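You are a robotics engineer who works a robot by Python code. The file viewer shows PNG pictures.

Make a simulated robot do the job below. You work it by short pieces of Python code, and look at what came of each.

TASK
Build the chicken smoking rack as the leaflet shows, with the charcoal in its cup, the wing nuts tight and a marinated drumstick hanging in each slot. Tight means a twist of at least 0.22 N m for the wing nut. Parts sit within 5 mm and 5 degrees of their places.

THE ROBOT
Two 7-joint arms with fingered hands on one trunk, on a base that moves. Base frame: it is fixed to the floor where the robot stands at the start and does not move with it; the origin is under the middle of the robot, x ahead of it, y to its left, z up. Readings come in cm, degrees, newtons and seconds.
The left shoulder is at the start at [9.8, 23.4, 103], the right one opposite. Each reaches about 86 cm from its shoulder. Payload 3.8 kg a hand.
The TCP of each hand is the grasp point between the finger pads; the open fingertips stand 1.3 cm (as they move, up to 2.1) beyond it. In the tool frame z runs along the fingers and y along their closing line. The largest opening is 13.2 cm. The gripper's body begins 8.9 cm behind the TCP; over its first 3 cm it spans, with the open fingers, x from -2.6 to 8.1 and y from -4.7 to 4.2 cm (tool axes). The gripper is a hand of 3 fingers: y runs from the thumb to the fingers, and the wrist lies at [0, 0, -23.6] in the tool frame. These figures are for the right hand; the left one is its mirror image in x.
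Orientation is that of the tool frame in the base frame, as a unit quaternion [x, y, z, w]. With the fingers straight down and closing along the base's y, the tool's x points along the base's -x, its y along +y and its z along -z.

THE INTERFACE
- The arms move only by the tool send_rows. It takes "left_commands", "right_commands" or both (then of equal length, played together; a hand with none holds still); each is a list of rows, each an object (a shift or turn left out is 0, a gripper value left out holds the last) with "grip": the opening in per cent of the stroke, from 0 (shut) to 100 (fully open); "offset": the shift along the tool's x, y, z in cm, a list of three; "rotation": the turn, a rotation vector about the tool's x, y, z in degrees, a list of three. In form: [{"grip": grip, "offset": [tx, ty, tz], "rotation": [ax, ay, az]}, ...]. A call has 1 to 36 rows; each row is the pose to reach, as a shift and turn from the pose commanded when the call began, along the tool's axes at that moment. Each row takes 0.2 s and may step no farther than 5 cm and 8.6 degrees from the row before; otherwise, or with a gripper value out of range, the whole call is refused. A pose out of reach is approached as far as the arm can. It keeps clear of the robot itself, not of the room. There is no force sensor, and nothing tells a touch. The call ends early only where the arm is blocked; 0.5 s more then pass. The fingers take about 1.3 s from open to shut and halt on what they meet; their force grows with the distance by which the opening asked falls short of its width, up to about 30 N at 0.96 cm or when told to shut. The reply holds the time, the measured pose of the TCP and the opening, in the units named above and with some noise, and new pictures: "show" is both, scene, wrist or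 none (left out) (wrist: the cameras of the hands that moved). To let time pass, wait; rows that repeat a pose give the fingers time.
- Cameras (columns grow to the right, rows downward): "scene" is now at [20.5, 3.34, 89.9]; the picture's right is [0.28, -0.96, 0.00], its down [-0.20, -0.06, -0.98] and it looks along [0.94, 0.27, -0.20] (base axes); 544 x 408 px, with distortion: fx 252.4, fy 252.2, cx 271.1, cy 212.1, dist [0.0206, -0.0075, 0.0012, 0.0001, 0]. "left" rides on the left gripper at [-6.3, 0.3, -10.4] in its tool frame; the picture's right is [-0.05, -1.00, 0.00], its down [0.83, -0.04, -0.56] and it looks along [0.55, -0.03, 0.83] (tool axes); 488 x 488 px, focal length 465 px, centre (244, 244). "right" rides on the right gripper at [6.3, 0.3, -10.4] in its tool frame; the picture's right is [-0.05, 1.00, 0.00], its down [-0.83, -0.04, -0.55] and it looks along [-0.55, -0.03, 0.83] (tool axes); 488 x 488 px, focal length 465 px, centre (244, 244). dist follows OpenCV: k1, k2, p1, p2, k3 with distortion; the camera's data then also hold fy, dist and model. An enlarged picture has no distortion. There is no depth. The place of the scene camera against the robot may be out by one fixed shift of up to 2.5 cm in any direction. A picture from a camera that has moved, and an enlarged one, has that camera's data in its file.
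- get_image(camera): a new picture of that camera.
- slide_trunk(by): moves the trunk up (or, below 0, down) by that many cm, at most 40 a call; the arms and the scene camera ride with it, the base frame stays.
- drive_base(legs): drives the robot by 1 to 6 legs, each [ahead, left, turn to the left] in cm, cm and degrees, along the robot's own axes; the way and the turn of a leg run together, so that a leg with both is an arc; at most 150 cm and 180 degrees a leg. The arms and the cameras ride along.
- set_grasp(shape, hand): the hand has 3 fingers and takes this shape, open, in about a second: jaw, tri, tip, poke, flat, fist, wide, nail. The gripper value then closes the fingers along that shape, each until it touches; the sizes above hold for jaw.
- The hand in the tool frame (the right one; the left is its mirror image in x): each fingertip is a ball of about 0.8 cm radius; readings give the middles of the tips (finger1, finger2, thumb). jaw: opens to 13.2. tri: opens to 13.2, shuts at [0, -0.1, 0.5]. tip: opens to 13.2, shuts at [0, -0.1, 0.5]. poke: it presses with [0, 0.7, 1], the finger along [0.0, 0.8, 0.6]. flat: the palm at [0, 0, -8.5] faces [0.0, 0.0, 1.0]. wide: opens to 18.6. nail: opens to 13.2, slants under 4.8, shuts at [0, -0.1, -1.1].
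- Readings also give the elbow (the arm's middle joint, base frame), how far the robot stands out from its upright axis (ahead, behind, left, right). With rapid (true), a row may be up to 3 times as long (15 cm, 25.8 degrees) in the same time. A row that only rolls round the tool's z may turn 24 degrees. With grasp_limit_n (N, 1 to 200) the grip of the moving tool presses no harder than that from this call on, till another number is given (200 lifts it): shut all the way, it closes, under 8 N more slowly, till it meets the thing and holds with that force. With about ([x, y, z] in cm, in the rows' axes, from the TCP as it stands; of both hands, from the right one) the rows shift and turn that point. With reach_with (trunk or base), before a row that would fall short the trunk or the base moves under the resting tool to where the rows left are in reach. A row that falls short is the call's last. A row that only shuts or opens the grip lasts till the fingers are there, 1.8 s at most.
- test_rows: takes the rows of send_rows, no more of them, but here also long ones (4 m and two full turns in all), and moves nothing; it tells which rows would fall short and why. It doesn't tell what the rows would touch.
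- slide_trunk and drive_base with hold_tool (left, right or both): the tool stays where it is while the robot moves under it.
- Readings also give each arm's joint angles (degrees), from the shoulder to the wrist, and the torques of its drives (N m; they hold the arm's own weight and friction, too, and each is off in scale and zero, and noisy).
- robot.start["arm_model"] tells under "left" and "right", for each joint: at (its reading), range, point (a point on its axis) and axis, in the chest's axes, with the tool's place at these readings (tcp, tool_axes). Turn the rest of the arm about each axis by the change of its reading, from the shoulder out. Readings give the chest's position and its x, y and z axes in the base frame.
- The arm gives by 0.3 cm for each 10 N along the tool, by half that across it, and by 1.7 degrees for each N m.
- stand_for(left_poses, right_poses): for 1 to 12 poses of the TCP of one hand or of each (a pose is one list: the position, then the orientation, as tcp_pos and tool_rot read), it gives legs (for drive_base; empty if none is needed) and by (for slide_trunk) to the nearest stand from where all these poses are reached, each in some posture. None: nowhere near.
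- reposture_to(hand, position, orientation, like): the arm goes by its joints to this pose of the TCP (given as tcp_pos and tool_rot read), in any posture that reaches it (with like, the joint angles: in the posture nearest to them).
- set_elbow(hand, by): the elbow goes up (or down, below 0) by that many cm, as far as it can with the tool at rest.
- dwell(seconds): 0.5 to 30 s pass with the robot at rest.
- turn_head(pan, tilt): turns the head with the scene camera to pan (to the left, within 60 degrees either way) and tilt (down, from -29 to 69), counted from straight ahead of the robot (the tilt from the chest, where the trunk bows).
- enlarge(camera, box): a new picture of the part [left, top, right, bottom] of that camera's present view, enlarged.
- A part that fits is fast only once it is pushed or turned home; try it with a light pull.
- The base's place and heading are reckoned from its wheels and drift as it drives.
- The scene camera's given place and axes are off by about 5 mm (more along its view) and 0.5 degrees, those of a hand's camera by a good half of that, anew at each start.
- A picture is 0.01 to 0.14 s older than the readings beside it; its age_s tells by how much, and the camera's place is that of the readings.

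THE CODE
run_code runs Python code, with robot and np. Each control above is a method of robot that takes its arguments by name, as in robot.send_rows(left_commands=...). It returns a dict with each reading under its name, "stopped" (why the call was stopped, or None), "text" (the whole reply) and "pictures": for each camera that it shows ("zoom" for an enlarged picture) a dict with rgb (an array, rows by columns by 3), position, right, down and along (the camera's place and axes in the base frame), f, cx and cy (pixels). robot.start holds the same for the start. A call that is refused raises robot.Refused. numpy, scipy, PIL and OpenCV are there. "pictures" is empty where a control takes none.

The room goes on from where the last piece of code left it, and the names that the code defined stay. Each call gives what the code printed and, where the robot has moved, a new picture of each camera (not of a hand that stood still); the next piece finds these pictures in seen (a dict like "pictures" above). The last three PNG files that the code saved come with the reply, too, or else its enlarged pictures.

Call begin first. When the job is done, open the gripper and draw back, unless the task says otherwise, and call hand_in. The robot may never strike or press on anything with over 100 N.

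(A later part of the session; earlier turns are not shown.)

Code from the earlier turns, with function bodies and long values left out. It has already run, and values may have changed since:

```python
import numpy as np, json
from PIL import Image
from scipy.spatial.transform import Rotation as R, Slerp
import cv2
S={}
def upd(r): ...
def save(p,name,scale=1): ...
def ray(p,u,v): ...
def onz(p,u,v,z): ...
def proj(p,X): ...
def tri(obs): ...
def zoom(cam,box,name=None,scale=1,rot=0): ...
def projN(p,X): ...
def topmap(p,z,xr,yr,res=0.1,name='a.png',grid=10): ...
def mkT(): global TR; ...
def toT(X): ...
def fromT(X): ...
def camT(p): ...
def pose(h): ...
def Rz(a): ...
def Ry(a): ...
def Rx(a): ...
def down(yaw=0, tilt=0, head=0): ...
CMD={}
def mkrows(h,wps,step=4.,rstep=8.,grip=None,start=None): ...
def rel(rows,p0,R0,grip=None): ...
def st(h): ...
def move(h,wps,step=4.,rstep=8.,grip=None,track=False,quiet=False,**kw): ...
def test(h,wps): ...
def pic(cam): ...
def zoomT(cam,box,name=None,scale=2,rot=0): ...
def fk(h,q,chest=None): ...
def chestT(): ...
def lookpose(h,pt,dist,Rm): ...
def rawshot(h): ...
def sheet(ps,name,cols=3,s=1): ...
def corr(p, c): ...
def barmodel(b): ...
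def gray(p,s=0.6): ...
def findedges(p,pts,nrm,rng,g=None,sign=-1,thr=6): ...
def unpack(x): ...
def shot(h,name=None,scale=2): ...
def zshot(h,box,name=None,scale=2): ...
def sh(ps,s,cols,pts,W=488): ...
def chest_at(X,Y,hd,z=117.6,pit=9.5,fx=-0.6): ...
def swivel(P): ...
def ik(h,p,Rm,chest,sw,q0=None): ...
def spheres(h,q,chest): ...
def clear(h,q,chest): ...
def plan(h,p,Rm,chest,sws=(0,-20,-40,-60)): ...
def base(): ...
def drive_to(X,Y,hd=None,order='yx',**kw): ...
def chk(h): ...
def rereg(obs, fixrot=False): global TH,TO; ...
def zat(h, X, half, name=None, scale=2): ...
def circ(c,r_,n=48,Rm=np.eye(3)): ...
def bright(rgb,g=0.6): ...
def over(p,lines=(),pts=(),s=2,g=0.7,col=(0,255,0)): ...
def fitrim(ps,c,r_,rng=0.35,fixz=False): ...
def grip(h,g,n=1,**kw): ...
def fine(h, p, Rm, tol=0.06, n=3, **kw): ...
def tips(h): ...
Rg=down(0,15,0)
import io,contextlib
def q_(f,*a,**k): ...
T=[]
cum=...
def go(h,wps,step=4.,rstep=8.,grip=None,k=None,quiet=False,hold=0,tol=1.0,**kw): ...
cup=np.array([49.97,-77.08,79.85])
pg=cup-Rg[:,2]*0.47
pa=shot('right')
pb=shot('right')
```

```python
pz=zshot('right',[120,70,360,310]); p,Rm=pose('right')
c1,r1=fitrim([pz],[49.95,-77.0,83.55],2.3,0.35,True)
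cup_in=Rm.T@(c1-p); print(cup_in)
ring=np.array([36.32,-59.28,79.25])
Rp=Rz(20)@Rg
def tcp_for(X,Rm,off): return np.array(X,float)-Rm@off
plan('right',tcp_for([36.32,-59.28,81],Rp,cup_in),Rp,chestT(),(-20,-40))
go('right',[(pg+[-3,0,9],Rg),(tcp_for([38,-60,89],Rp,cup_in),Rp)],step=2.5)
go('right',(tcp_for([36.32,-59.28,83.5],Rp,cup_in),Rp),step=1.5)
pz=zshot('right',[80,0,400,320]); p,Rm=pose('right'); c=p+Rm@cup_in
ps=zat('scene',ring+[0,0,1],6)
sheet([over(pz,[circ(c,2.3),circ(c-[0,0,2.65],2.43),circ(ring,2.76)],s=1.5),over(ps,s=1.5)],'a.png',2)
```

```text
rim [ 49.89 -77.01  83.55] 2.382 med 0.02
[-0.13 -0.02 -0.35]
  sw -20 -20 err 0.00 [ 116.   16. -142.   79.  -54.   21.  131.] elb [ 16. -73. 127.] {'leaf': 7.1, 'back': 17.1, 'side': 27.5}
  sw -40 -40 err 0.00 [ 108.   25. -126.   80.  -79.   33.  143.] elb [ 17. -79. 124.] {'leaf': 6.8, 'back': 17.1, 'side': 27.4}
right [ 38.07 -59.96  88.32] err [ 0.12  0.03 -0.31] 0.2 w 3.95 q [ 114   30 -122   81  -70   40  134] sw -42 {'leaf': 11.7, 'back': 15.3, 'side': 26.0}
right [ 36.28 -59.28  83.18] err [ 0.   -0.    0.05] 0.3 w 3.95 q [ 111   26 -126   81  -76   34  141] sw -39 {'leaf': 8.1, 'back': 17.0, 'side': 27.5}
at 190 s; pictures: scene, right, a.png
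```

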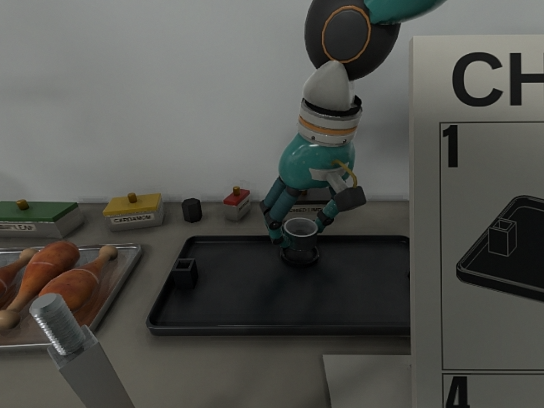

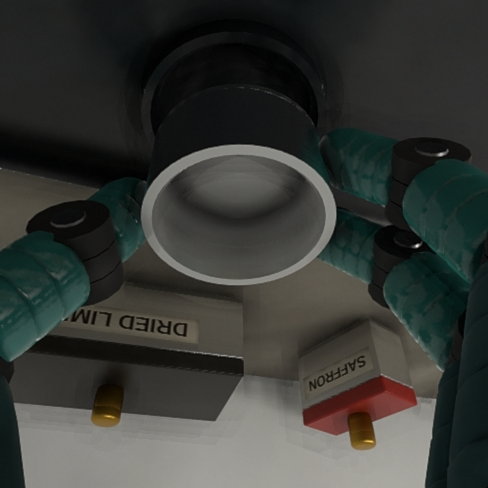

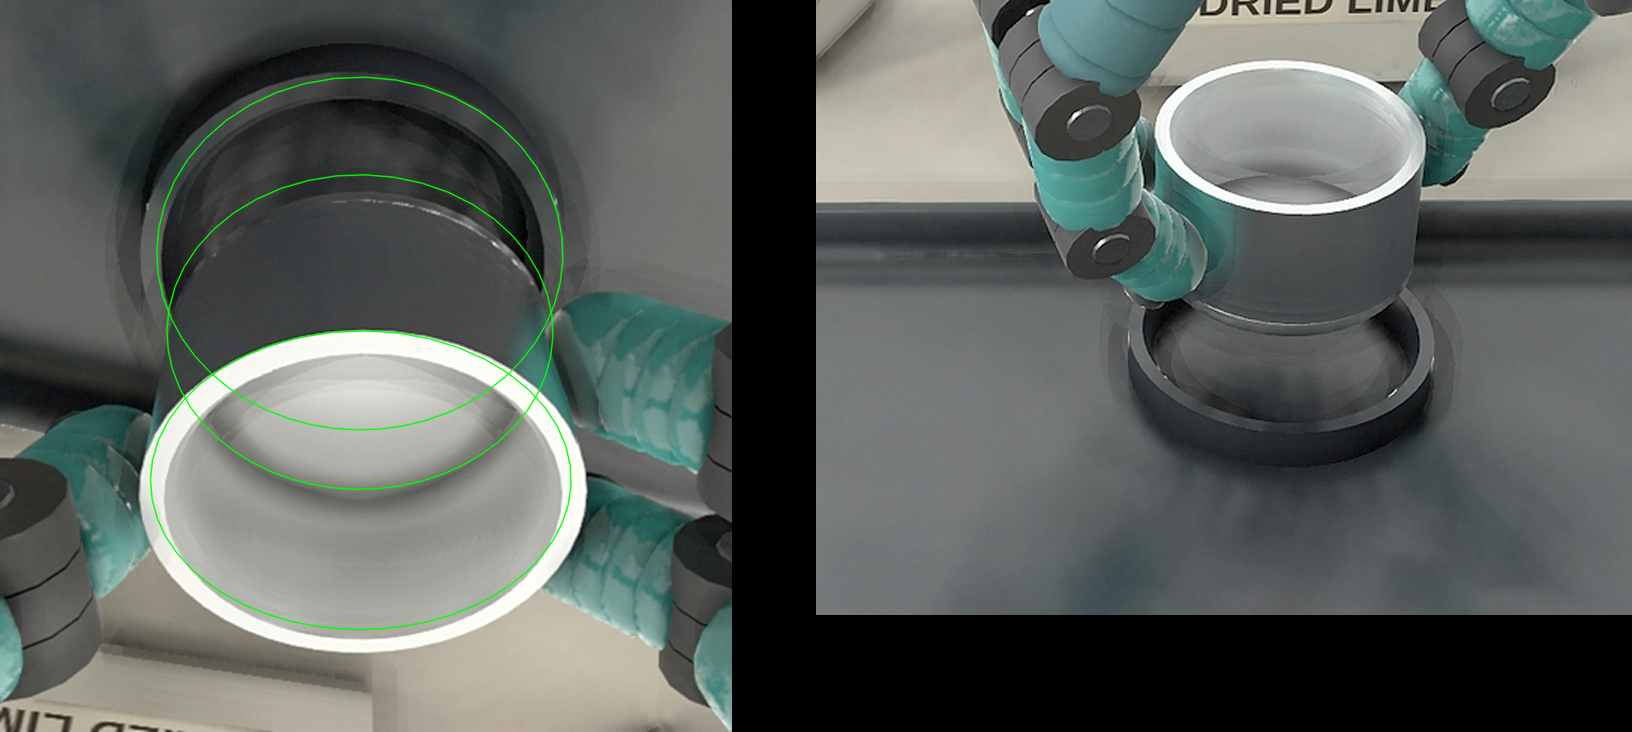

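```python
tgt=np.array([36.32,-59.28,0])-0.12*Rp[:,1]-np.array([0.05,0,0])
go('right',(tcp_for(tgt+[0,0,82.1],Rp,cup_in),Rp),step=.7)
a1=zshot('right',[80,0,400,320]); s1=zat('scene',ring+[0,0,1],5)
go('right',(tcp_for(tgt+[0,0,81.4],Rp,cup_in),Rp),step=.35,k=0)
a2=zshot('right',[80,0,400,320]); s2=zat('scene',ring+[0,0,1],5)
sheet([over(x,s=1.3) for x in(a1,s1,a2,s2)],'a.png',2)
```

```text
right [ 36.31 -59.51  81.96] err [ 0.05 -0.13  0.23] 0.2 w 3.95 q [ 109   25 -126   80  -76   33  141] sw -39 {'leaf': 7.5, 'back': 17.0, 'side': 27.5}
right [ 36.28 -59.32  81.23] err [0.01 0.07 0.2 ] 0.3 w 3.95 q [ 109   24 -127   80  -77   33  142] sw -39 {'leaf': 7.1, 'back': 17.1, 'side': 27.5}
at 192 s; pictures: scene, right, a.png
```

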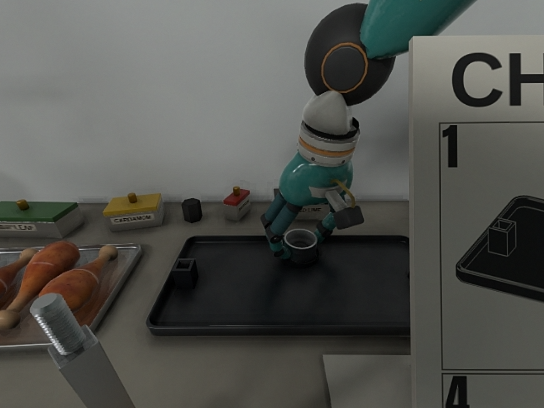

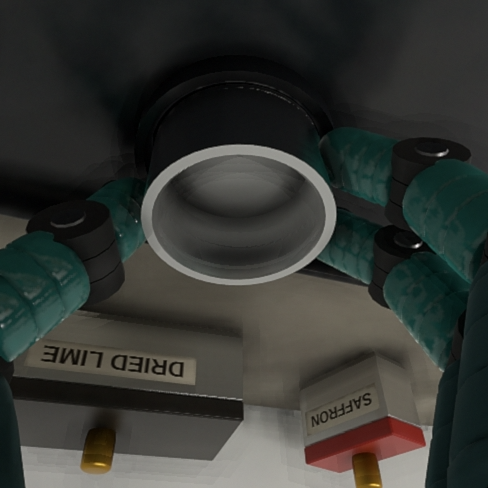

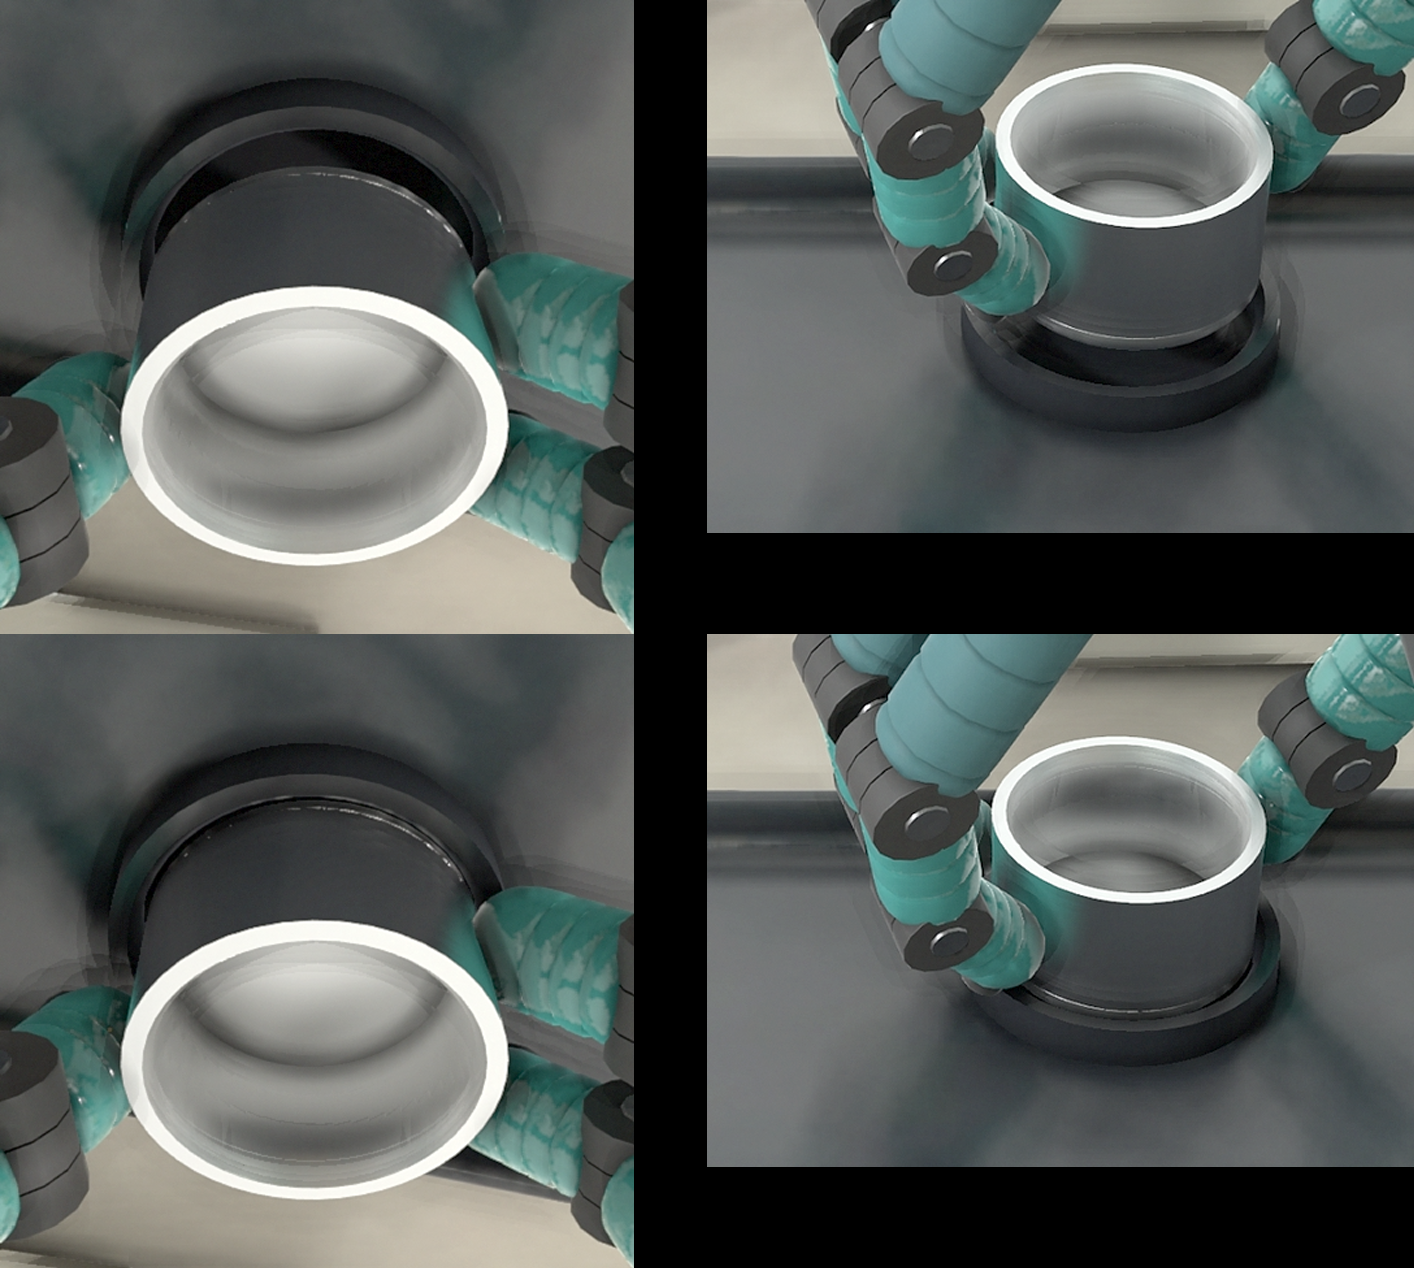

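```python
go('right',(tcp_for(tgt+[0,0,81.0],Rp,cup_in),Rp),step=.2,k=0)
s1=zat('scene',ring+[0,0,1],5)
grip('right',36,2);grip('right',48,2)
s2=zat('scene',ring+[0,0,1],5)
go('right',(tcp_for(tgt+[0,0,87.0],Rp,cup_in),Rp),step=1.5)
s3=zat('scene',ring+[0,0,1],5); a3=zat('right',ring+[0,0,1],4)
c3,_=fitrim([a3],[36.32,-59.28,80.8],2.3,0.35,True)
sheet([over(x,s=1.3) for x in(s1,s2,s3,a3)],'a.png',2)
```

```text
right [ 36.34 -59.31  80.89] err [0.07 0.08 0.26] 0.3 w 3.96 q [ 108   24 -127   79  -77   32  142] sw -39 {'leaf': 6.9, 'back': 17.0, 'side': 27.4}
right [ 36.26 -59.33  86.87] err [-0.01  0.06  0.24] 0.3 w 6.21 q [ 114   29 -124   84  -74   37  140] sw -40 {'leaf': 9.8, 'back': 17.2, 'side': 26.6}
rim [ 36.39 -59.34  80.8 ] 2.382 med 0.0
at 196 s; pictures: scene, right, a.png
```

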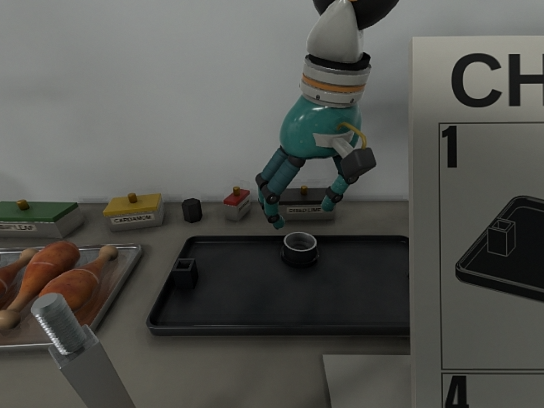

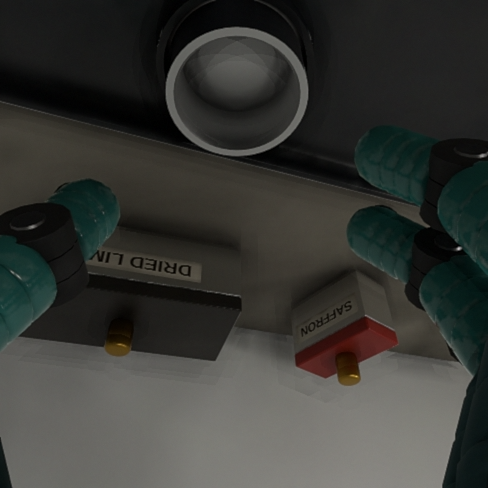

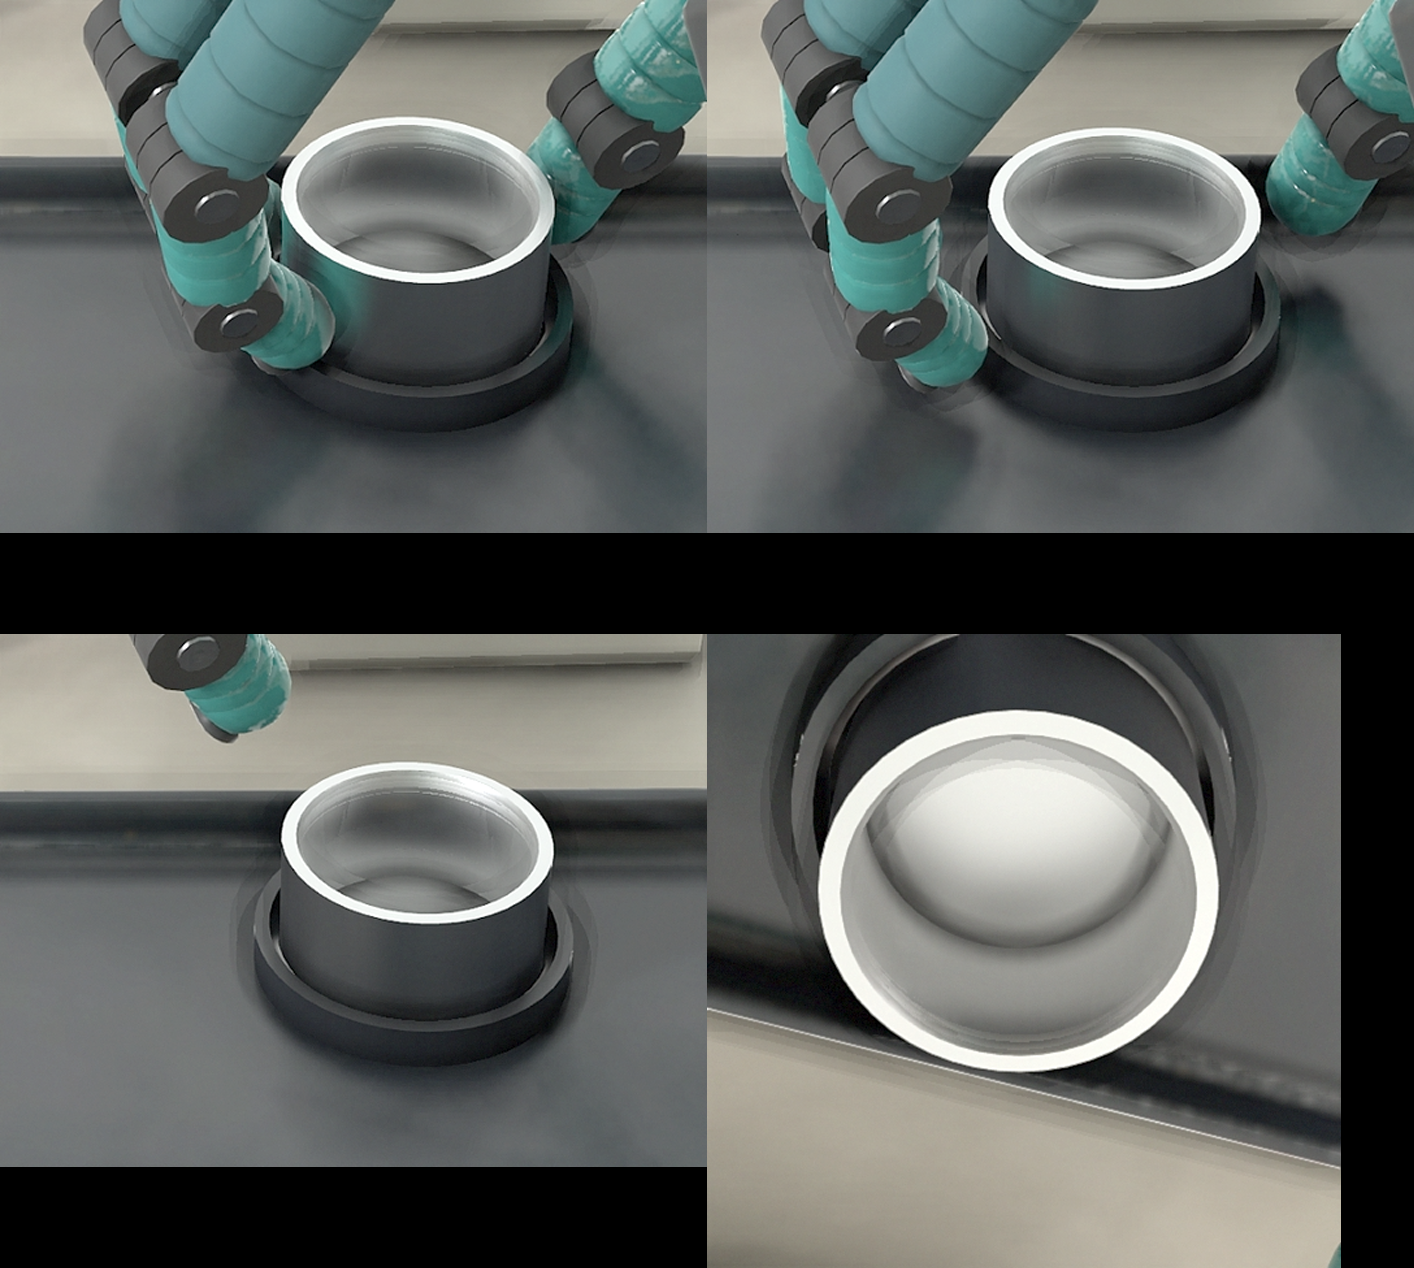

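```python
go('right',[([36,-62,100],down(20,5,0)),([32,-80,113],down(20))])
CMD.pop('left',None)
go('left',[([22,-20,110],down(140)),([33,-32,98],down(180))])
F1=zat('left',[48.5,-40,80],9)
go('left',([44,-46,94],down(150,-12,0)))
F2=zat('left',[48.5,-40,80],9)
sheet([over(x,s=1.5) for x in(F1,F2)],'a.png',2)
```

```text
right [ 31.74 -79.71 113.02] err [-0.26  0.29  0.02] 0.4 w 6.21 q [ 131   64 -114   86  -54   82  106] sw -58 {'leaf': 18.0, 'back': 18.8, 'side': 11.0}
left [ 32.86 -32.14  97.71] err [-0.14 -0.14 -0.29] 0.1 w 13.19 q [ 110   63 -106   92  -69   71  134] sw 62 {'leaf': 27.0, 'back': 17.3, 'side': 73.5}
!! off by [-1.62  2.02  0.69] 4.4 ['left hand out of reach, approached as far as the arm can: row 5 (row 5: the arm is stretched; short by 2.6 cm and 4.0 degrees)']
left T pos [ 42.38 -43.98  94.69] z [-0.18 -0.01 -0.98] y [-0.43 -0.9   0.09] w 13.19 q [100.3, 17.6, -100.4, 18.0, -59.0, 93.5, 83.3] elb [ 18. -36. 120.]
at 204 s; pictures: scene, right, left, a.png
```

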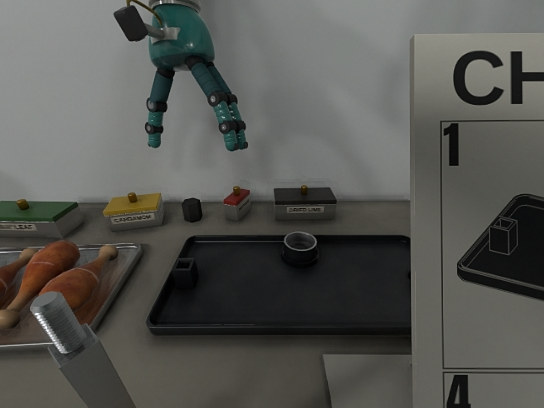

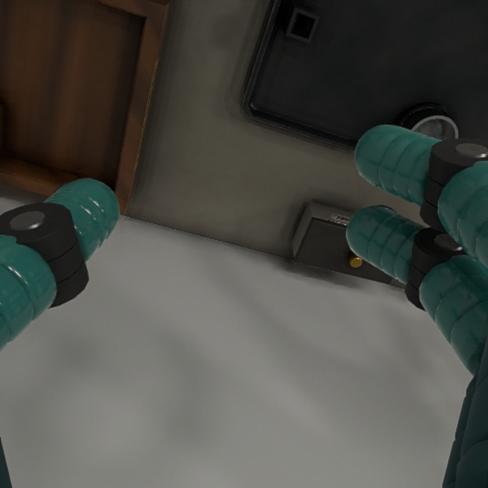

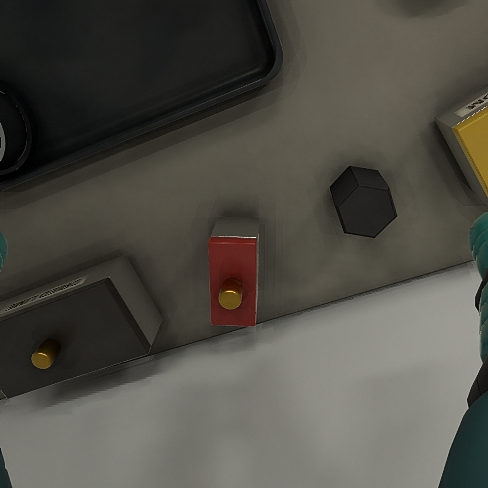

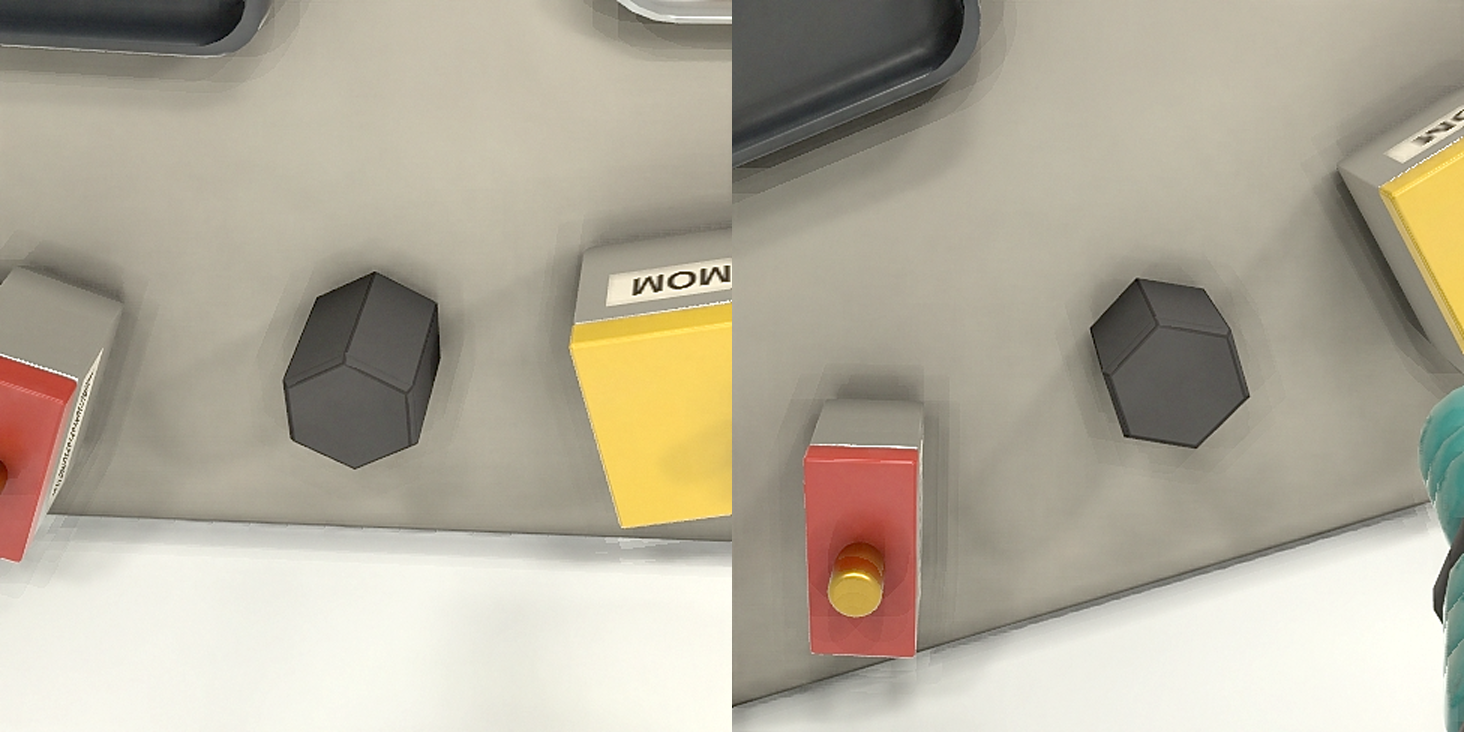

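```python
Fs=[F1,F2]; H=[]
for pts in [[(346,362),(1158,325)],[(412,392),(1230,334)],[(419,444),(1249,397)],[(356,467),(1197,447)],[(290,437),(1125,436)],[(284,384),(1104,373)]]:
    X,e=tri(sh(Fs,1.5,2,pts)); H.append(X); print(X,e)
H=np.array(H); hc=H.mean(0); print(hc,np.linalg.norm(H-hc,axis=1),np.degrees(np.arctan2(*(H-hc)[:,1::-1].T))%60)
for n,pts in dict(bot=[(375,272),(1138,279)],bot2=[(437,301),(1203,288)],ytop=[(571,349),(1389,203)],ybot=[(584,252),(1338,168)],red=[(74,394),(917,461)],red2=[(21,561),(914,657)]).items():
    print(n,tri(sh(Fs,1.5,2,pts)))
print(onz(F1,622/1.5,527/1.5,81.9))
```

```text
[ 46.72 -39.93  82.03] [0.08, 0.08]
[ 47.5  -38.51  82.03] [0.1, 0.1]
[ 49.18 -38.49  81.9 ] [0.11, 0.11]
[ 49.86 -39.97  82.08] [0.07, 0.07]
[ 49.01 -41.44  82.06] [0.06, 0.06]
[ 47.34 -41.39  82.13] [0.09, 0.09]
[ 48.27 -39.95  82.04] [1.55 1.64 1.73 1.59 1.66 1.71] [59.21 57.89 58.12 59.4  56.53 57.1 ]
bot (array([ 46.58, -39.92,  78.6 ]), [0.06, 0.06])
bot2 (array([ 47.42, -38.48,  78.53]), [0.08, 0.08])
ytop (array([ 45.78, -34.79,  82.43]), [0.11, 0.11])
ybot (array([ 45.69, -34.77,  78.66]), [0.07, 0.07])
red (array([ 47.85, -46.21,  82.18]), [0.07, 0.07])
red2 (array([ 52.6 , -48.17,  82.87]), [0.06, 0.06])
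[ 51.77 -33.54  81.9 ]
at 204 s; pictures: none, as the robot has not moved
```

```python
go('left',[([33,-30,98],down(150)),([19,-12,90],down(180))],grip=12)
go('left',([18.5,-12,81.5],down(180)),step=2)
Ft=shot('left')
for z in np.arange(80.4,78.5,-0.25):
    go('left',([18.5,-12,z],down(180)),k=0,quiet=True)
    p=pose('left')[0]; print(round(z,2),p,tips('left')[:,2],S['left_joint torques'])
    if p[2]-z>0.35: break
go('left',([18.5,-12,88],down(180)),step=2,k=0)
```

```text
left [ 18.94 -12.07  90.24] err [-0.06 -0.07  0.24] 0.3 w 1.63 q [ 101   99 -115  113  -82   61  119] sw 61 {'leaf': 39.5, 'back': 31.3, 'side': 74.5}
left [ 18.53 -11.83  81.51] err [0.03 0.17 0.01] 0.2 w 1.63 q [  90   90 -119  108  -88   46  123] sw 51 {'leaf': 39.7, 'back': 31.8, 'side': 74.6}
80.4 [ 18.56 -11.74  80.3 ] [79.87 79.76 79.81] [9.12, 4.39, 4.52, -1.18, -0.02, -0.12, -0.06]
80.15 [ 18.51 -11.86  80.03] [79.6  79.49 79.54] [9.71, 4.46, 4.5, -0.86, 0.01, -0.03, -0.04]
79.9 [ 18.49 -11.84  79.68] [79.25 79.14 79.19] [9.49, 4.32, 4.56, -1.03, 0.04, -0.05, 0.0]
79.65 [ 18.41 -11.81  79.4 ] [78.97 78.86 78.91] [9.28, 4.23, 4.6, -1.24, -0.02, -0.07, -0.01]
79.4 [ 18.41 -11.88  79.32] [78.89 78.78 78.83] [8.01, 3.32, 4.01, -1.17, 0.0, -0.34, -0.01]
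79.15 [ 18.41 -11.9   79.31] [78.87 78.76 78.83] [7.06, 2.79, 2.81, -0.49, -0.1, -0.78, -0.02]
78.9 [ 18.42 -11.92  79.32] [78.8  78.81 78.84] [5.8, 1.94, 2.3, -0.39, -0.03, -1.02, -0.03]
left [ 18.33 -11.89  87.6 ] err [-0.17  0.11 -0.4 ] 0.4 w 1.56 q [  99   98 -118  113  -85   56  121] sw 58 {'leaf': 39.6, 'back': 31.9, 'side': 74.5}
at 213 s; pictures: scene, left
```

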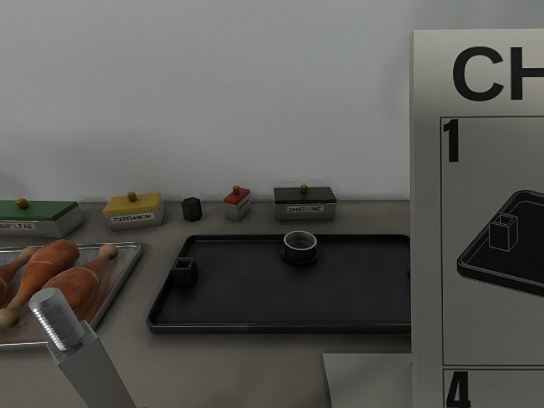

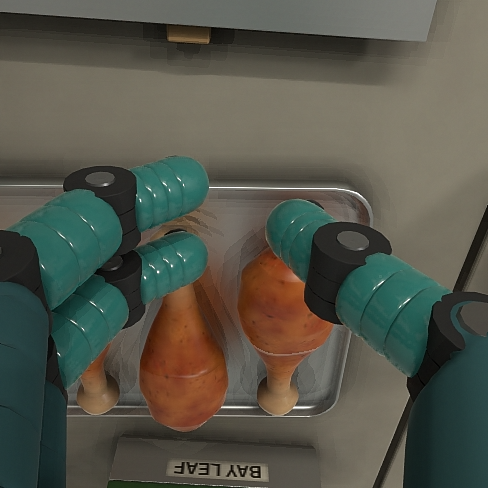

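```python
ZT=78.0
for pts in [[(375,272),(1138,279)],[(437,301),(1203,288)]]:
    print([onz(*o,78.1) for o in sh(Fs,1.5,2,pts)])
Rc=down(178,12,0)
go('left',[([25,-20,94],down(180)),([45,-40,92],Rc)],grip=36)
go('left',([48.2,-40,86.5],Rc),step=2); upd(robot.dwell(seconds=.5))
F3=zat('left',[48.3,-40,80],6)
def hexa(c,r_,a0): 
    a=np.radians(a0+60*np.arange(7)); return np.array(c)+np.c_[r_*np.cos(a),r_*np.sin(a),0*a]
Image.fromarray(over(F3,[hexa([48.5,-39.95,81.5],1.68,-2),hexa([48.5,-39.95,78.1],1.68,-2)])).save('a.png')
```

```text
[array([ 46.97, -40.01,  78.1 ]), array([ 46.69, -39.95,  78.1 ])]
[array([ 47.79, -38.51,  78.1 ]), array([ 47.51, -38.5 ,  78.1 ])]
left [ 45.05 -39.77  91.71] err [ 0.05  0.23 -0.29] 0.4 w 4.76 q [ 102   41 -104   65  -77   61  132] sw 61 {'leaf': 26.1, 'back': 7.7, 'side': 65.6}
left [ 48.33 -40.03  86.42] err [ 0.13 -0.03 -0.08] 0.3 w 4.76 q [  95   32 -102   48  -76   59  122] sw 62 {'leaf': 26.7, 'back': 4.6, 'side': 65.4}
at 218 s; pictures: scene, left, a.png
```

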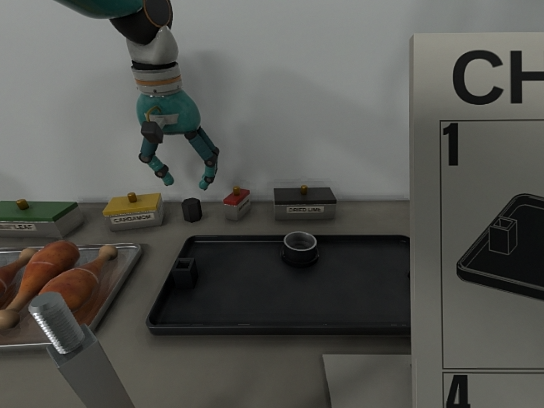

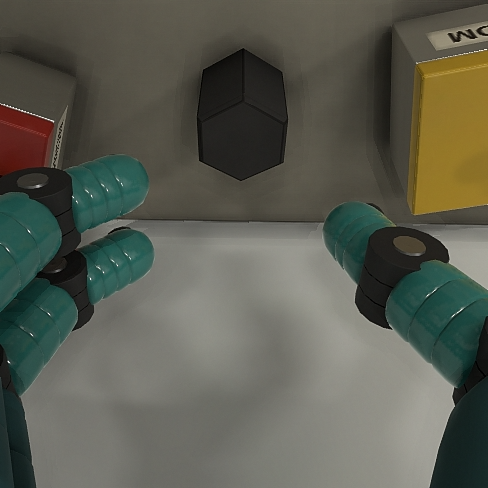

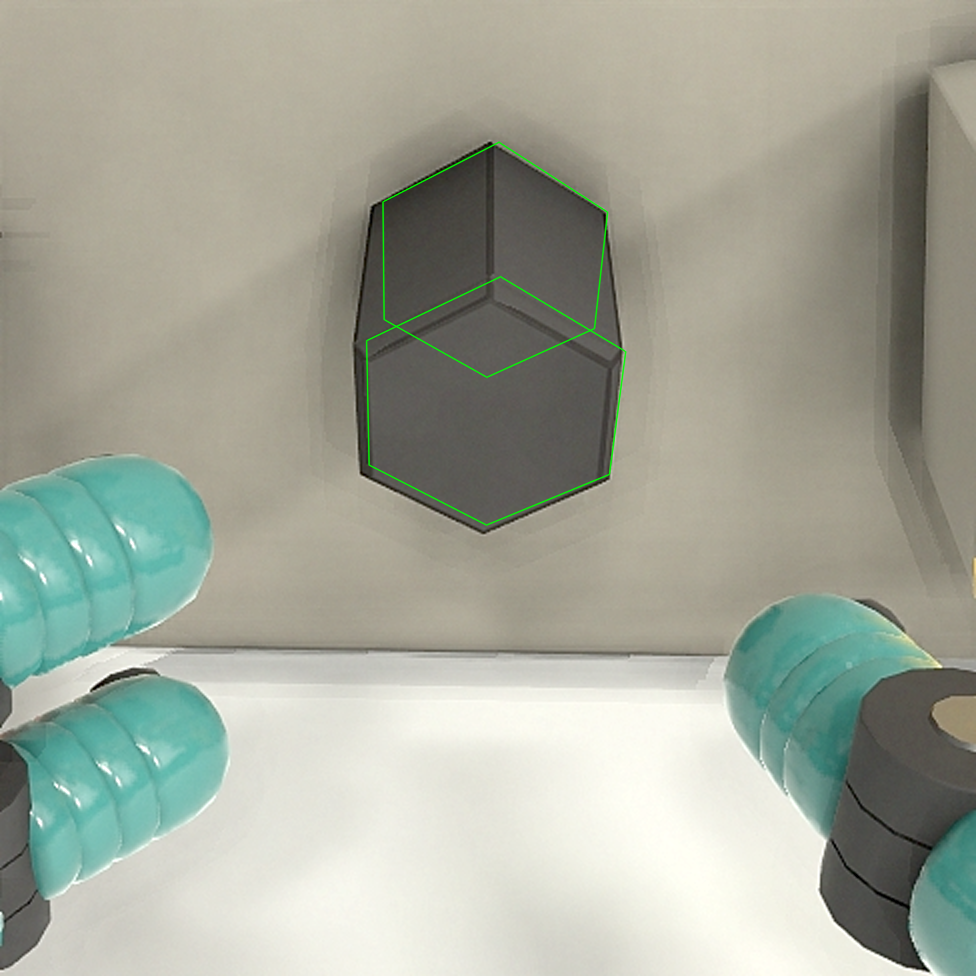

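```python
grip('left',30,2)
pc_=np.array([48.52,-40.05,81.1])-Rc[:,2]*0.47
go('left',(pc_+[0,0,2],Rc),step=1.5)
go('left',(pc_,Rc),step=0.7)
s1=zat('scene',[48.5,-40,81],8); a1=shot('left')
print(tips('left'))
sheet([over(s1,s=1.5),over(a1,s=1.5)],'a.png',2)
```

```text
left [ 48.48 -40.18  83.61] err [ 0.05 -0.13  0.05] 0.3 w 3.94 q [  92   29 -102   43  -76   58  121] sw 62 {'leaf': 25.6, 'back': 4.4, 'side': 65.2}
left [ 48.33 -40.01  81.56] err [-0.09  0.04  0.  ] 0.2 w 3.94 q [  90   27 -102   40  -76   57  119] sw 62 {'leaf': 24.9, 'back': 4.5, 'side': 65.2}
[[ 47.02 -42.75  80.76]
 [ 49.53 -42.87  81.29]
 [ 48.49 -37.11  81.17]]
at 221 s; pictures: scene, left, a.png
```

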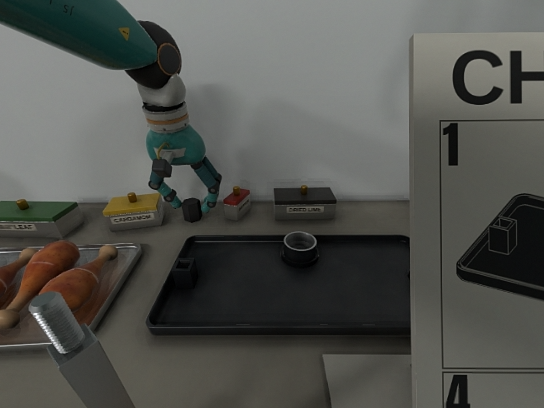

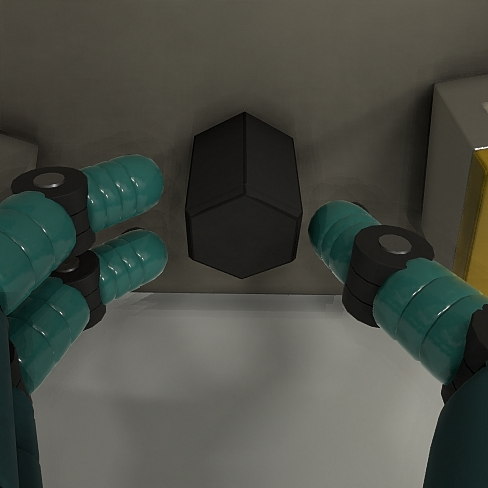

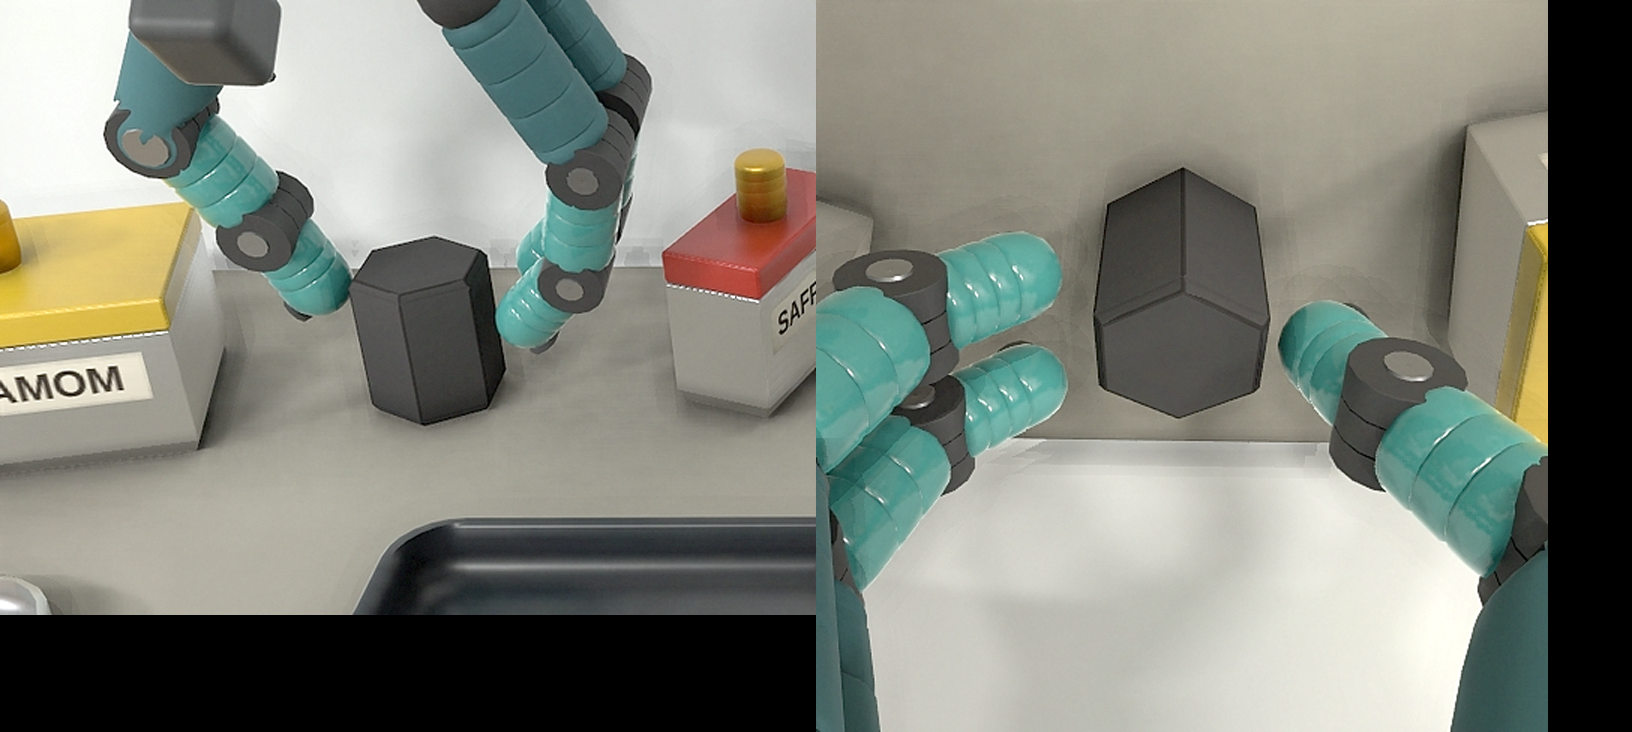

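```python
go('left',(pc_+[0.12,0.1,-0.05],Rc),step=0.7)
grip('left',0,2,grasp_limit_n=8); print(S['left_grip_width'],tips('left'))
Pc=pose('left'); a1=shot('left')
go('left',(pc_+[0,0,4],Rc),step=1)
a2=shot('left'); print(S['left_grip_width'])
p,Rm=pose('left'); print(onz(a2,245,186,81.7+p[2]-Pc[0][2]),onz(a2,240,278,81.7+p[2]-Pc[0][2]))
Rq=Rz(-25)@Rc
plan('left',[36.2,-59.2,82.3],Rq,chestT(),(30,50,65))
sheet([a1,a2],'a.png',2,1.5)
```

```text
left [ 48.55 -40.01  81.55] err [ 0.   -0.06  0.04] 0.3 w 3.94 q [  90   26 -102   38  -76   57  118] sw 63 {'leaf': 24.8, 'back': 4.2, 'side': 65.3}
2.33 [[ 47.54 -42.08  80.72]
 [ 49.84 -41.73  81.27]
 [ 48.89 -37.8   81.2 ]]
left [ 48.31 -40.    85.58] err [-0.12  0.05  0.02] 0.2 w 2.25 q [  94   31 -102   46  -76   59  122] sw 62 {'leaf': 26.3, 'back': 4.4, 'side': 65.4}
2.25
[ 46.73 -39.94  85.76] [ 50.12 -40.    85.76]
  sw 30 30 err 0.00 [ 113.   12. -132.   68.  -53.   35.  123.] elb [ 16. -40. 125.] {'leaf': 10.1, 'back': 16.6, 'side': 47.2}
  sw 50 50 err 0.00 [ 105.   18. -115.   69.  -75.   46.  131.] elb [ 18. -36. 122.] {'leaf': 10.4, 'back': 16.6, 'side': 47.2}
  sw 65 65 err 0.00 [  97.   21. -102.   69.  -88.   54.  133.] elb [ 18. -34. 118.] {'leaf': 10.4, 'back': 16.6, 'side': 47.2}
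at 224 s; pictures: scene, left, a.png
```

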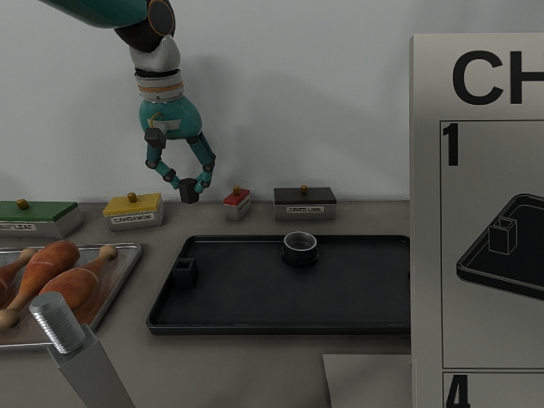

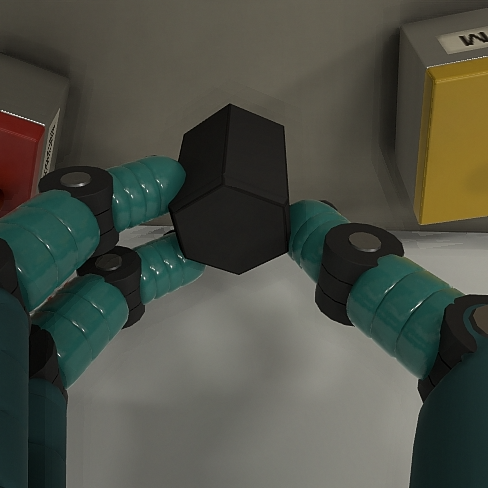

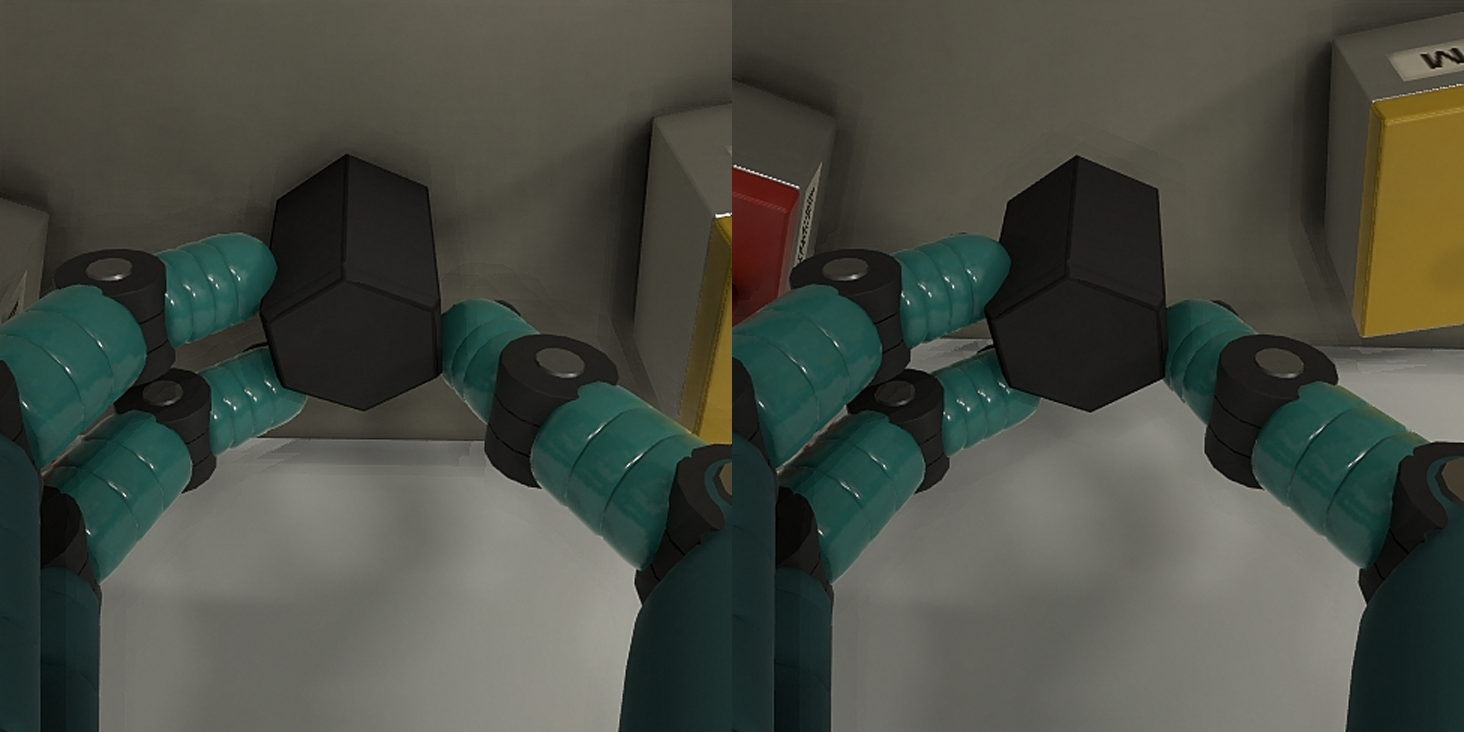

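```python
upd(robot.set_elbow(hand='right',by=5)); CMD.pop('right',None)
Rl=down(-5,-22,0)
plan('right',[10,-80,113],Rl,chestT(),(-30,-45))
grip('right',100,1)
go('right',[([22,-80,116],down(5,-12,0))],step=2.5)
```

```text
sw -30 -44 err 0.00 [ 161.   69. -146.  117.  -32.   82.  131.] elb [ -4. -96. 146.] {'leaf': 12.6, 'back': 32.8, 'side': 9.9}
  sw -45 -45 err 0.00 [ 160.   70. -145.  117.  -32.   83.  132.] elb [ -4. -97. 145.] {'leaf': 12.6, 'back': 32.8, 'side': 9.7}
right [ 22.36 -80.41 115.9 ] err [ 0.36 -0.41 -0.1 ] 0.1 w 13.08 q [ 145   68 -127   95  -41   90  120] sw -53 {'leaf': 16.7, 'back': 24.5, 'side': 10.5}
at 228 s; pictures: scene, right
```

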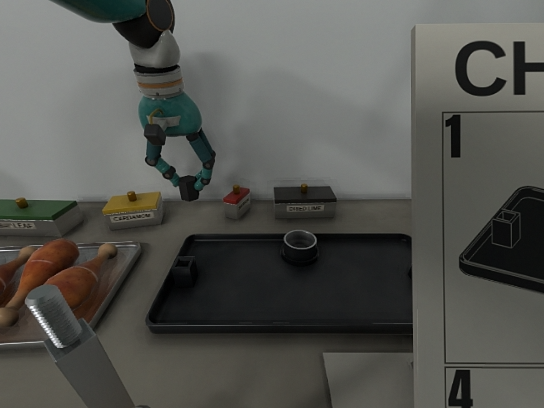

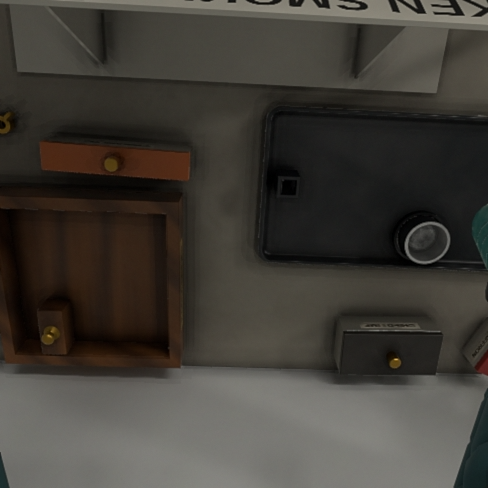

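```python
Gn=shot('right')
go('right',[([15,-80,115],down(0,-17,0))],step=2.5)
go('right',[([9,-80,113],Rl)],step=2)
la=np.array([1.9,0,78.3]);lb=np.array([16.7,0,104.5]); lu=(lb-la)/np.linalg.norm(lb-la)
def leafrect(p,y0,y1,s0,s1,res=0.015):
    ys=np.arange(y0,y1,-res); ss=np.arange(s1,s0,-res); SS,YY=np.meshgrid(ss,ys,indexing='ij')
    X=la+SS[...,None]*lu+YY[...,None]*np.array([0,1,0]); u,v=projN(p,X)
    return cv2.remap(bright(p['rgb']),u.astype(np.float32),v.astype(np.float32),cv2.INTER_CUBIC)
p1=zat('right',la+lu*5+[0,-94,0],7.5); p2=zat('right',la+lu*5+[0,-81,0],7.5); p3=zat('right',la+lu*23+[0,-94,0],7)
Image.fromarray(leafrect(p1,-86,-102,0,11)).save('a.png');Image.fromarray(leafrect(p2,-73,-89,0,11)).save('b.png');Image.fromarray(leafrect(p3,-86,-102,17,29)).save('c.png')
```

```text
right [ 14.97 -79.89 115.05] err [-0.03  0.11  0.05] 0.4 w 13.08 q [ 146   75 -123  109  -41   91  134] sw -58 {'leaf': 14.5, 'back': 29.9, 'side': 7.1}
right [  9.07 -80.09 113.14] err [ 0.07 -0.09  0.14] 0.2 w 13.08 q [ 148   81 -123  120  -39   91  145] sw -62 {'leaf': 12.9, 'back': 33.8, 'side': 4.8}
at 230 s; pictures: scene, right, a.png, b.png, c.png
```

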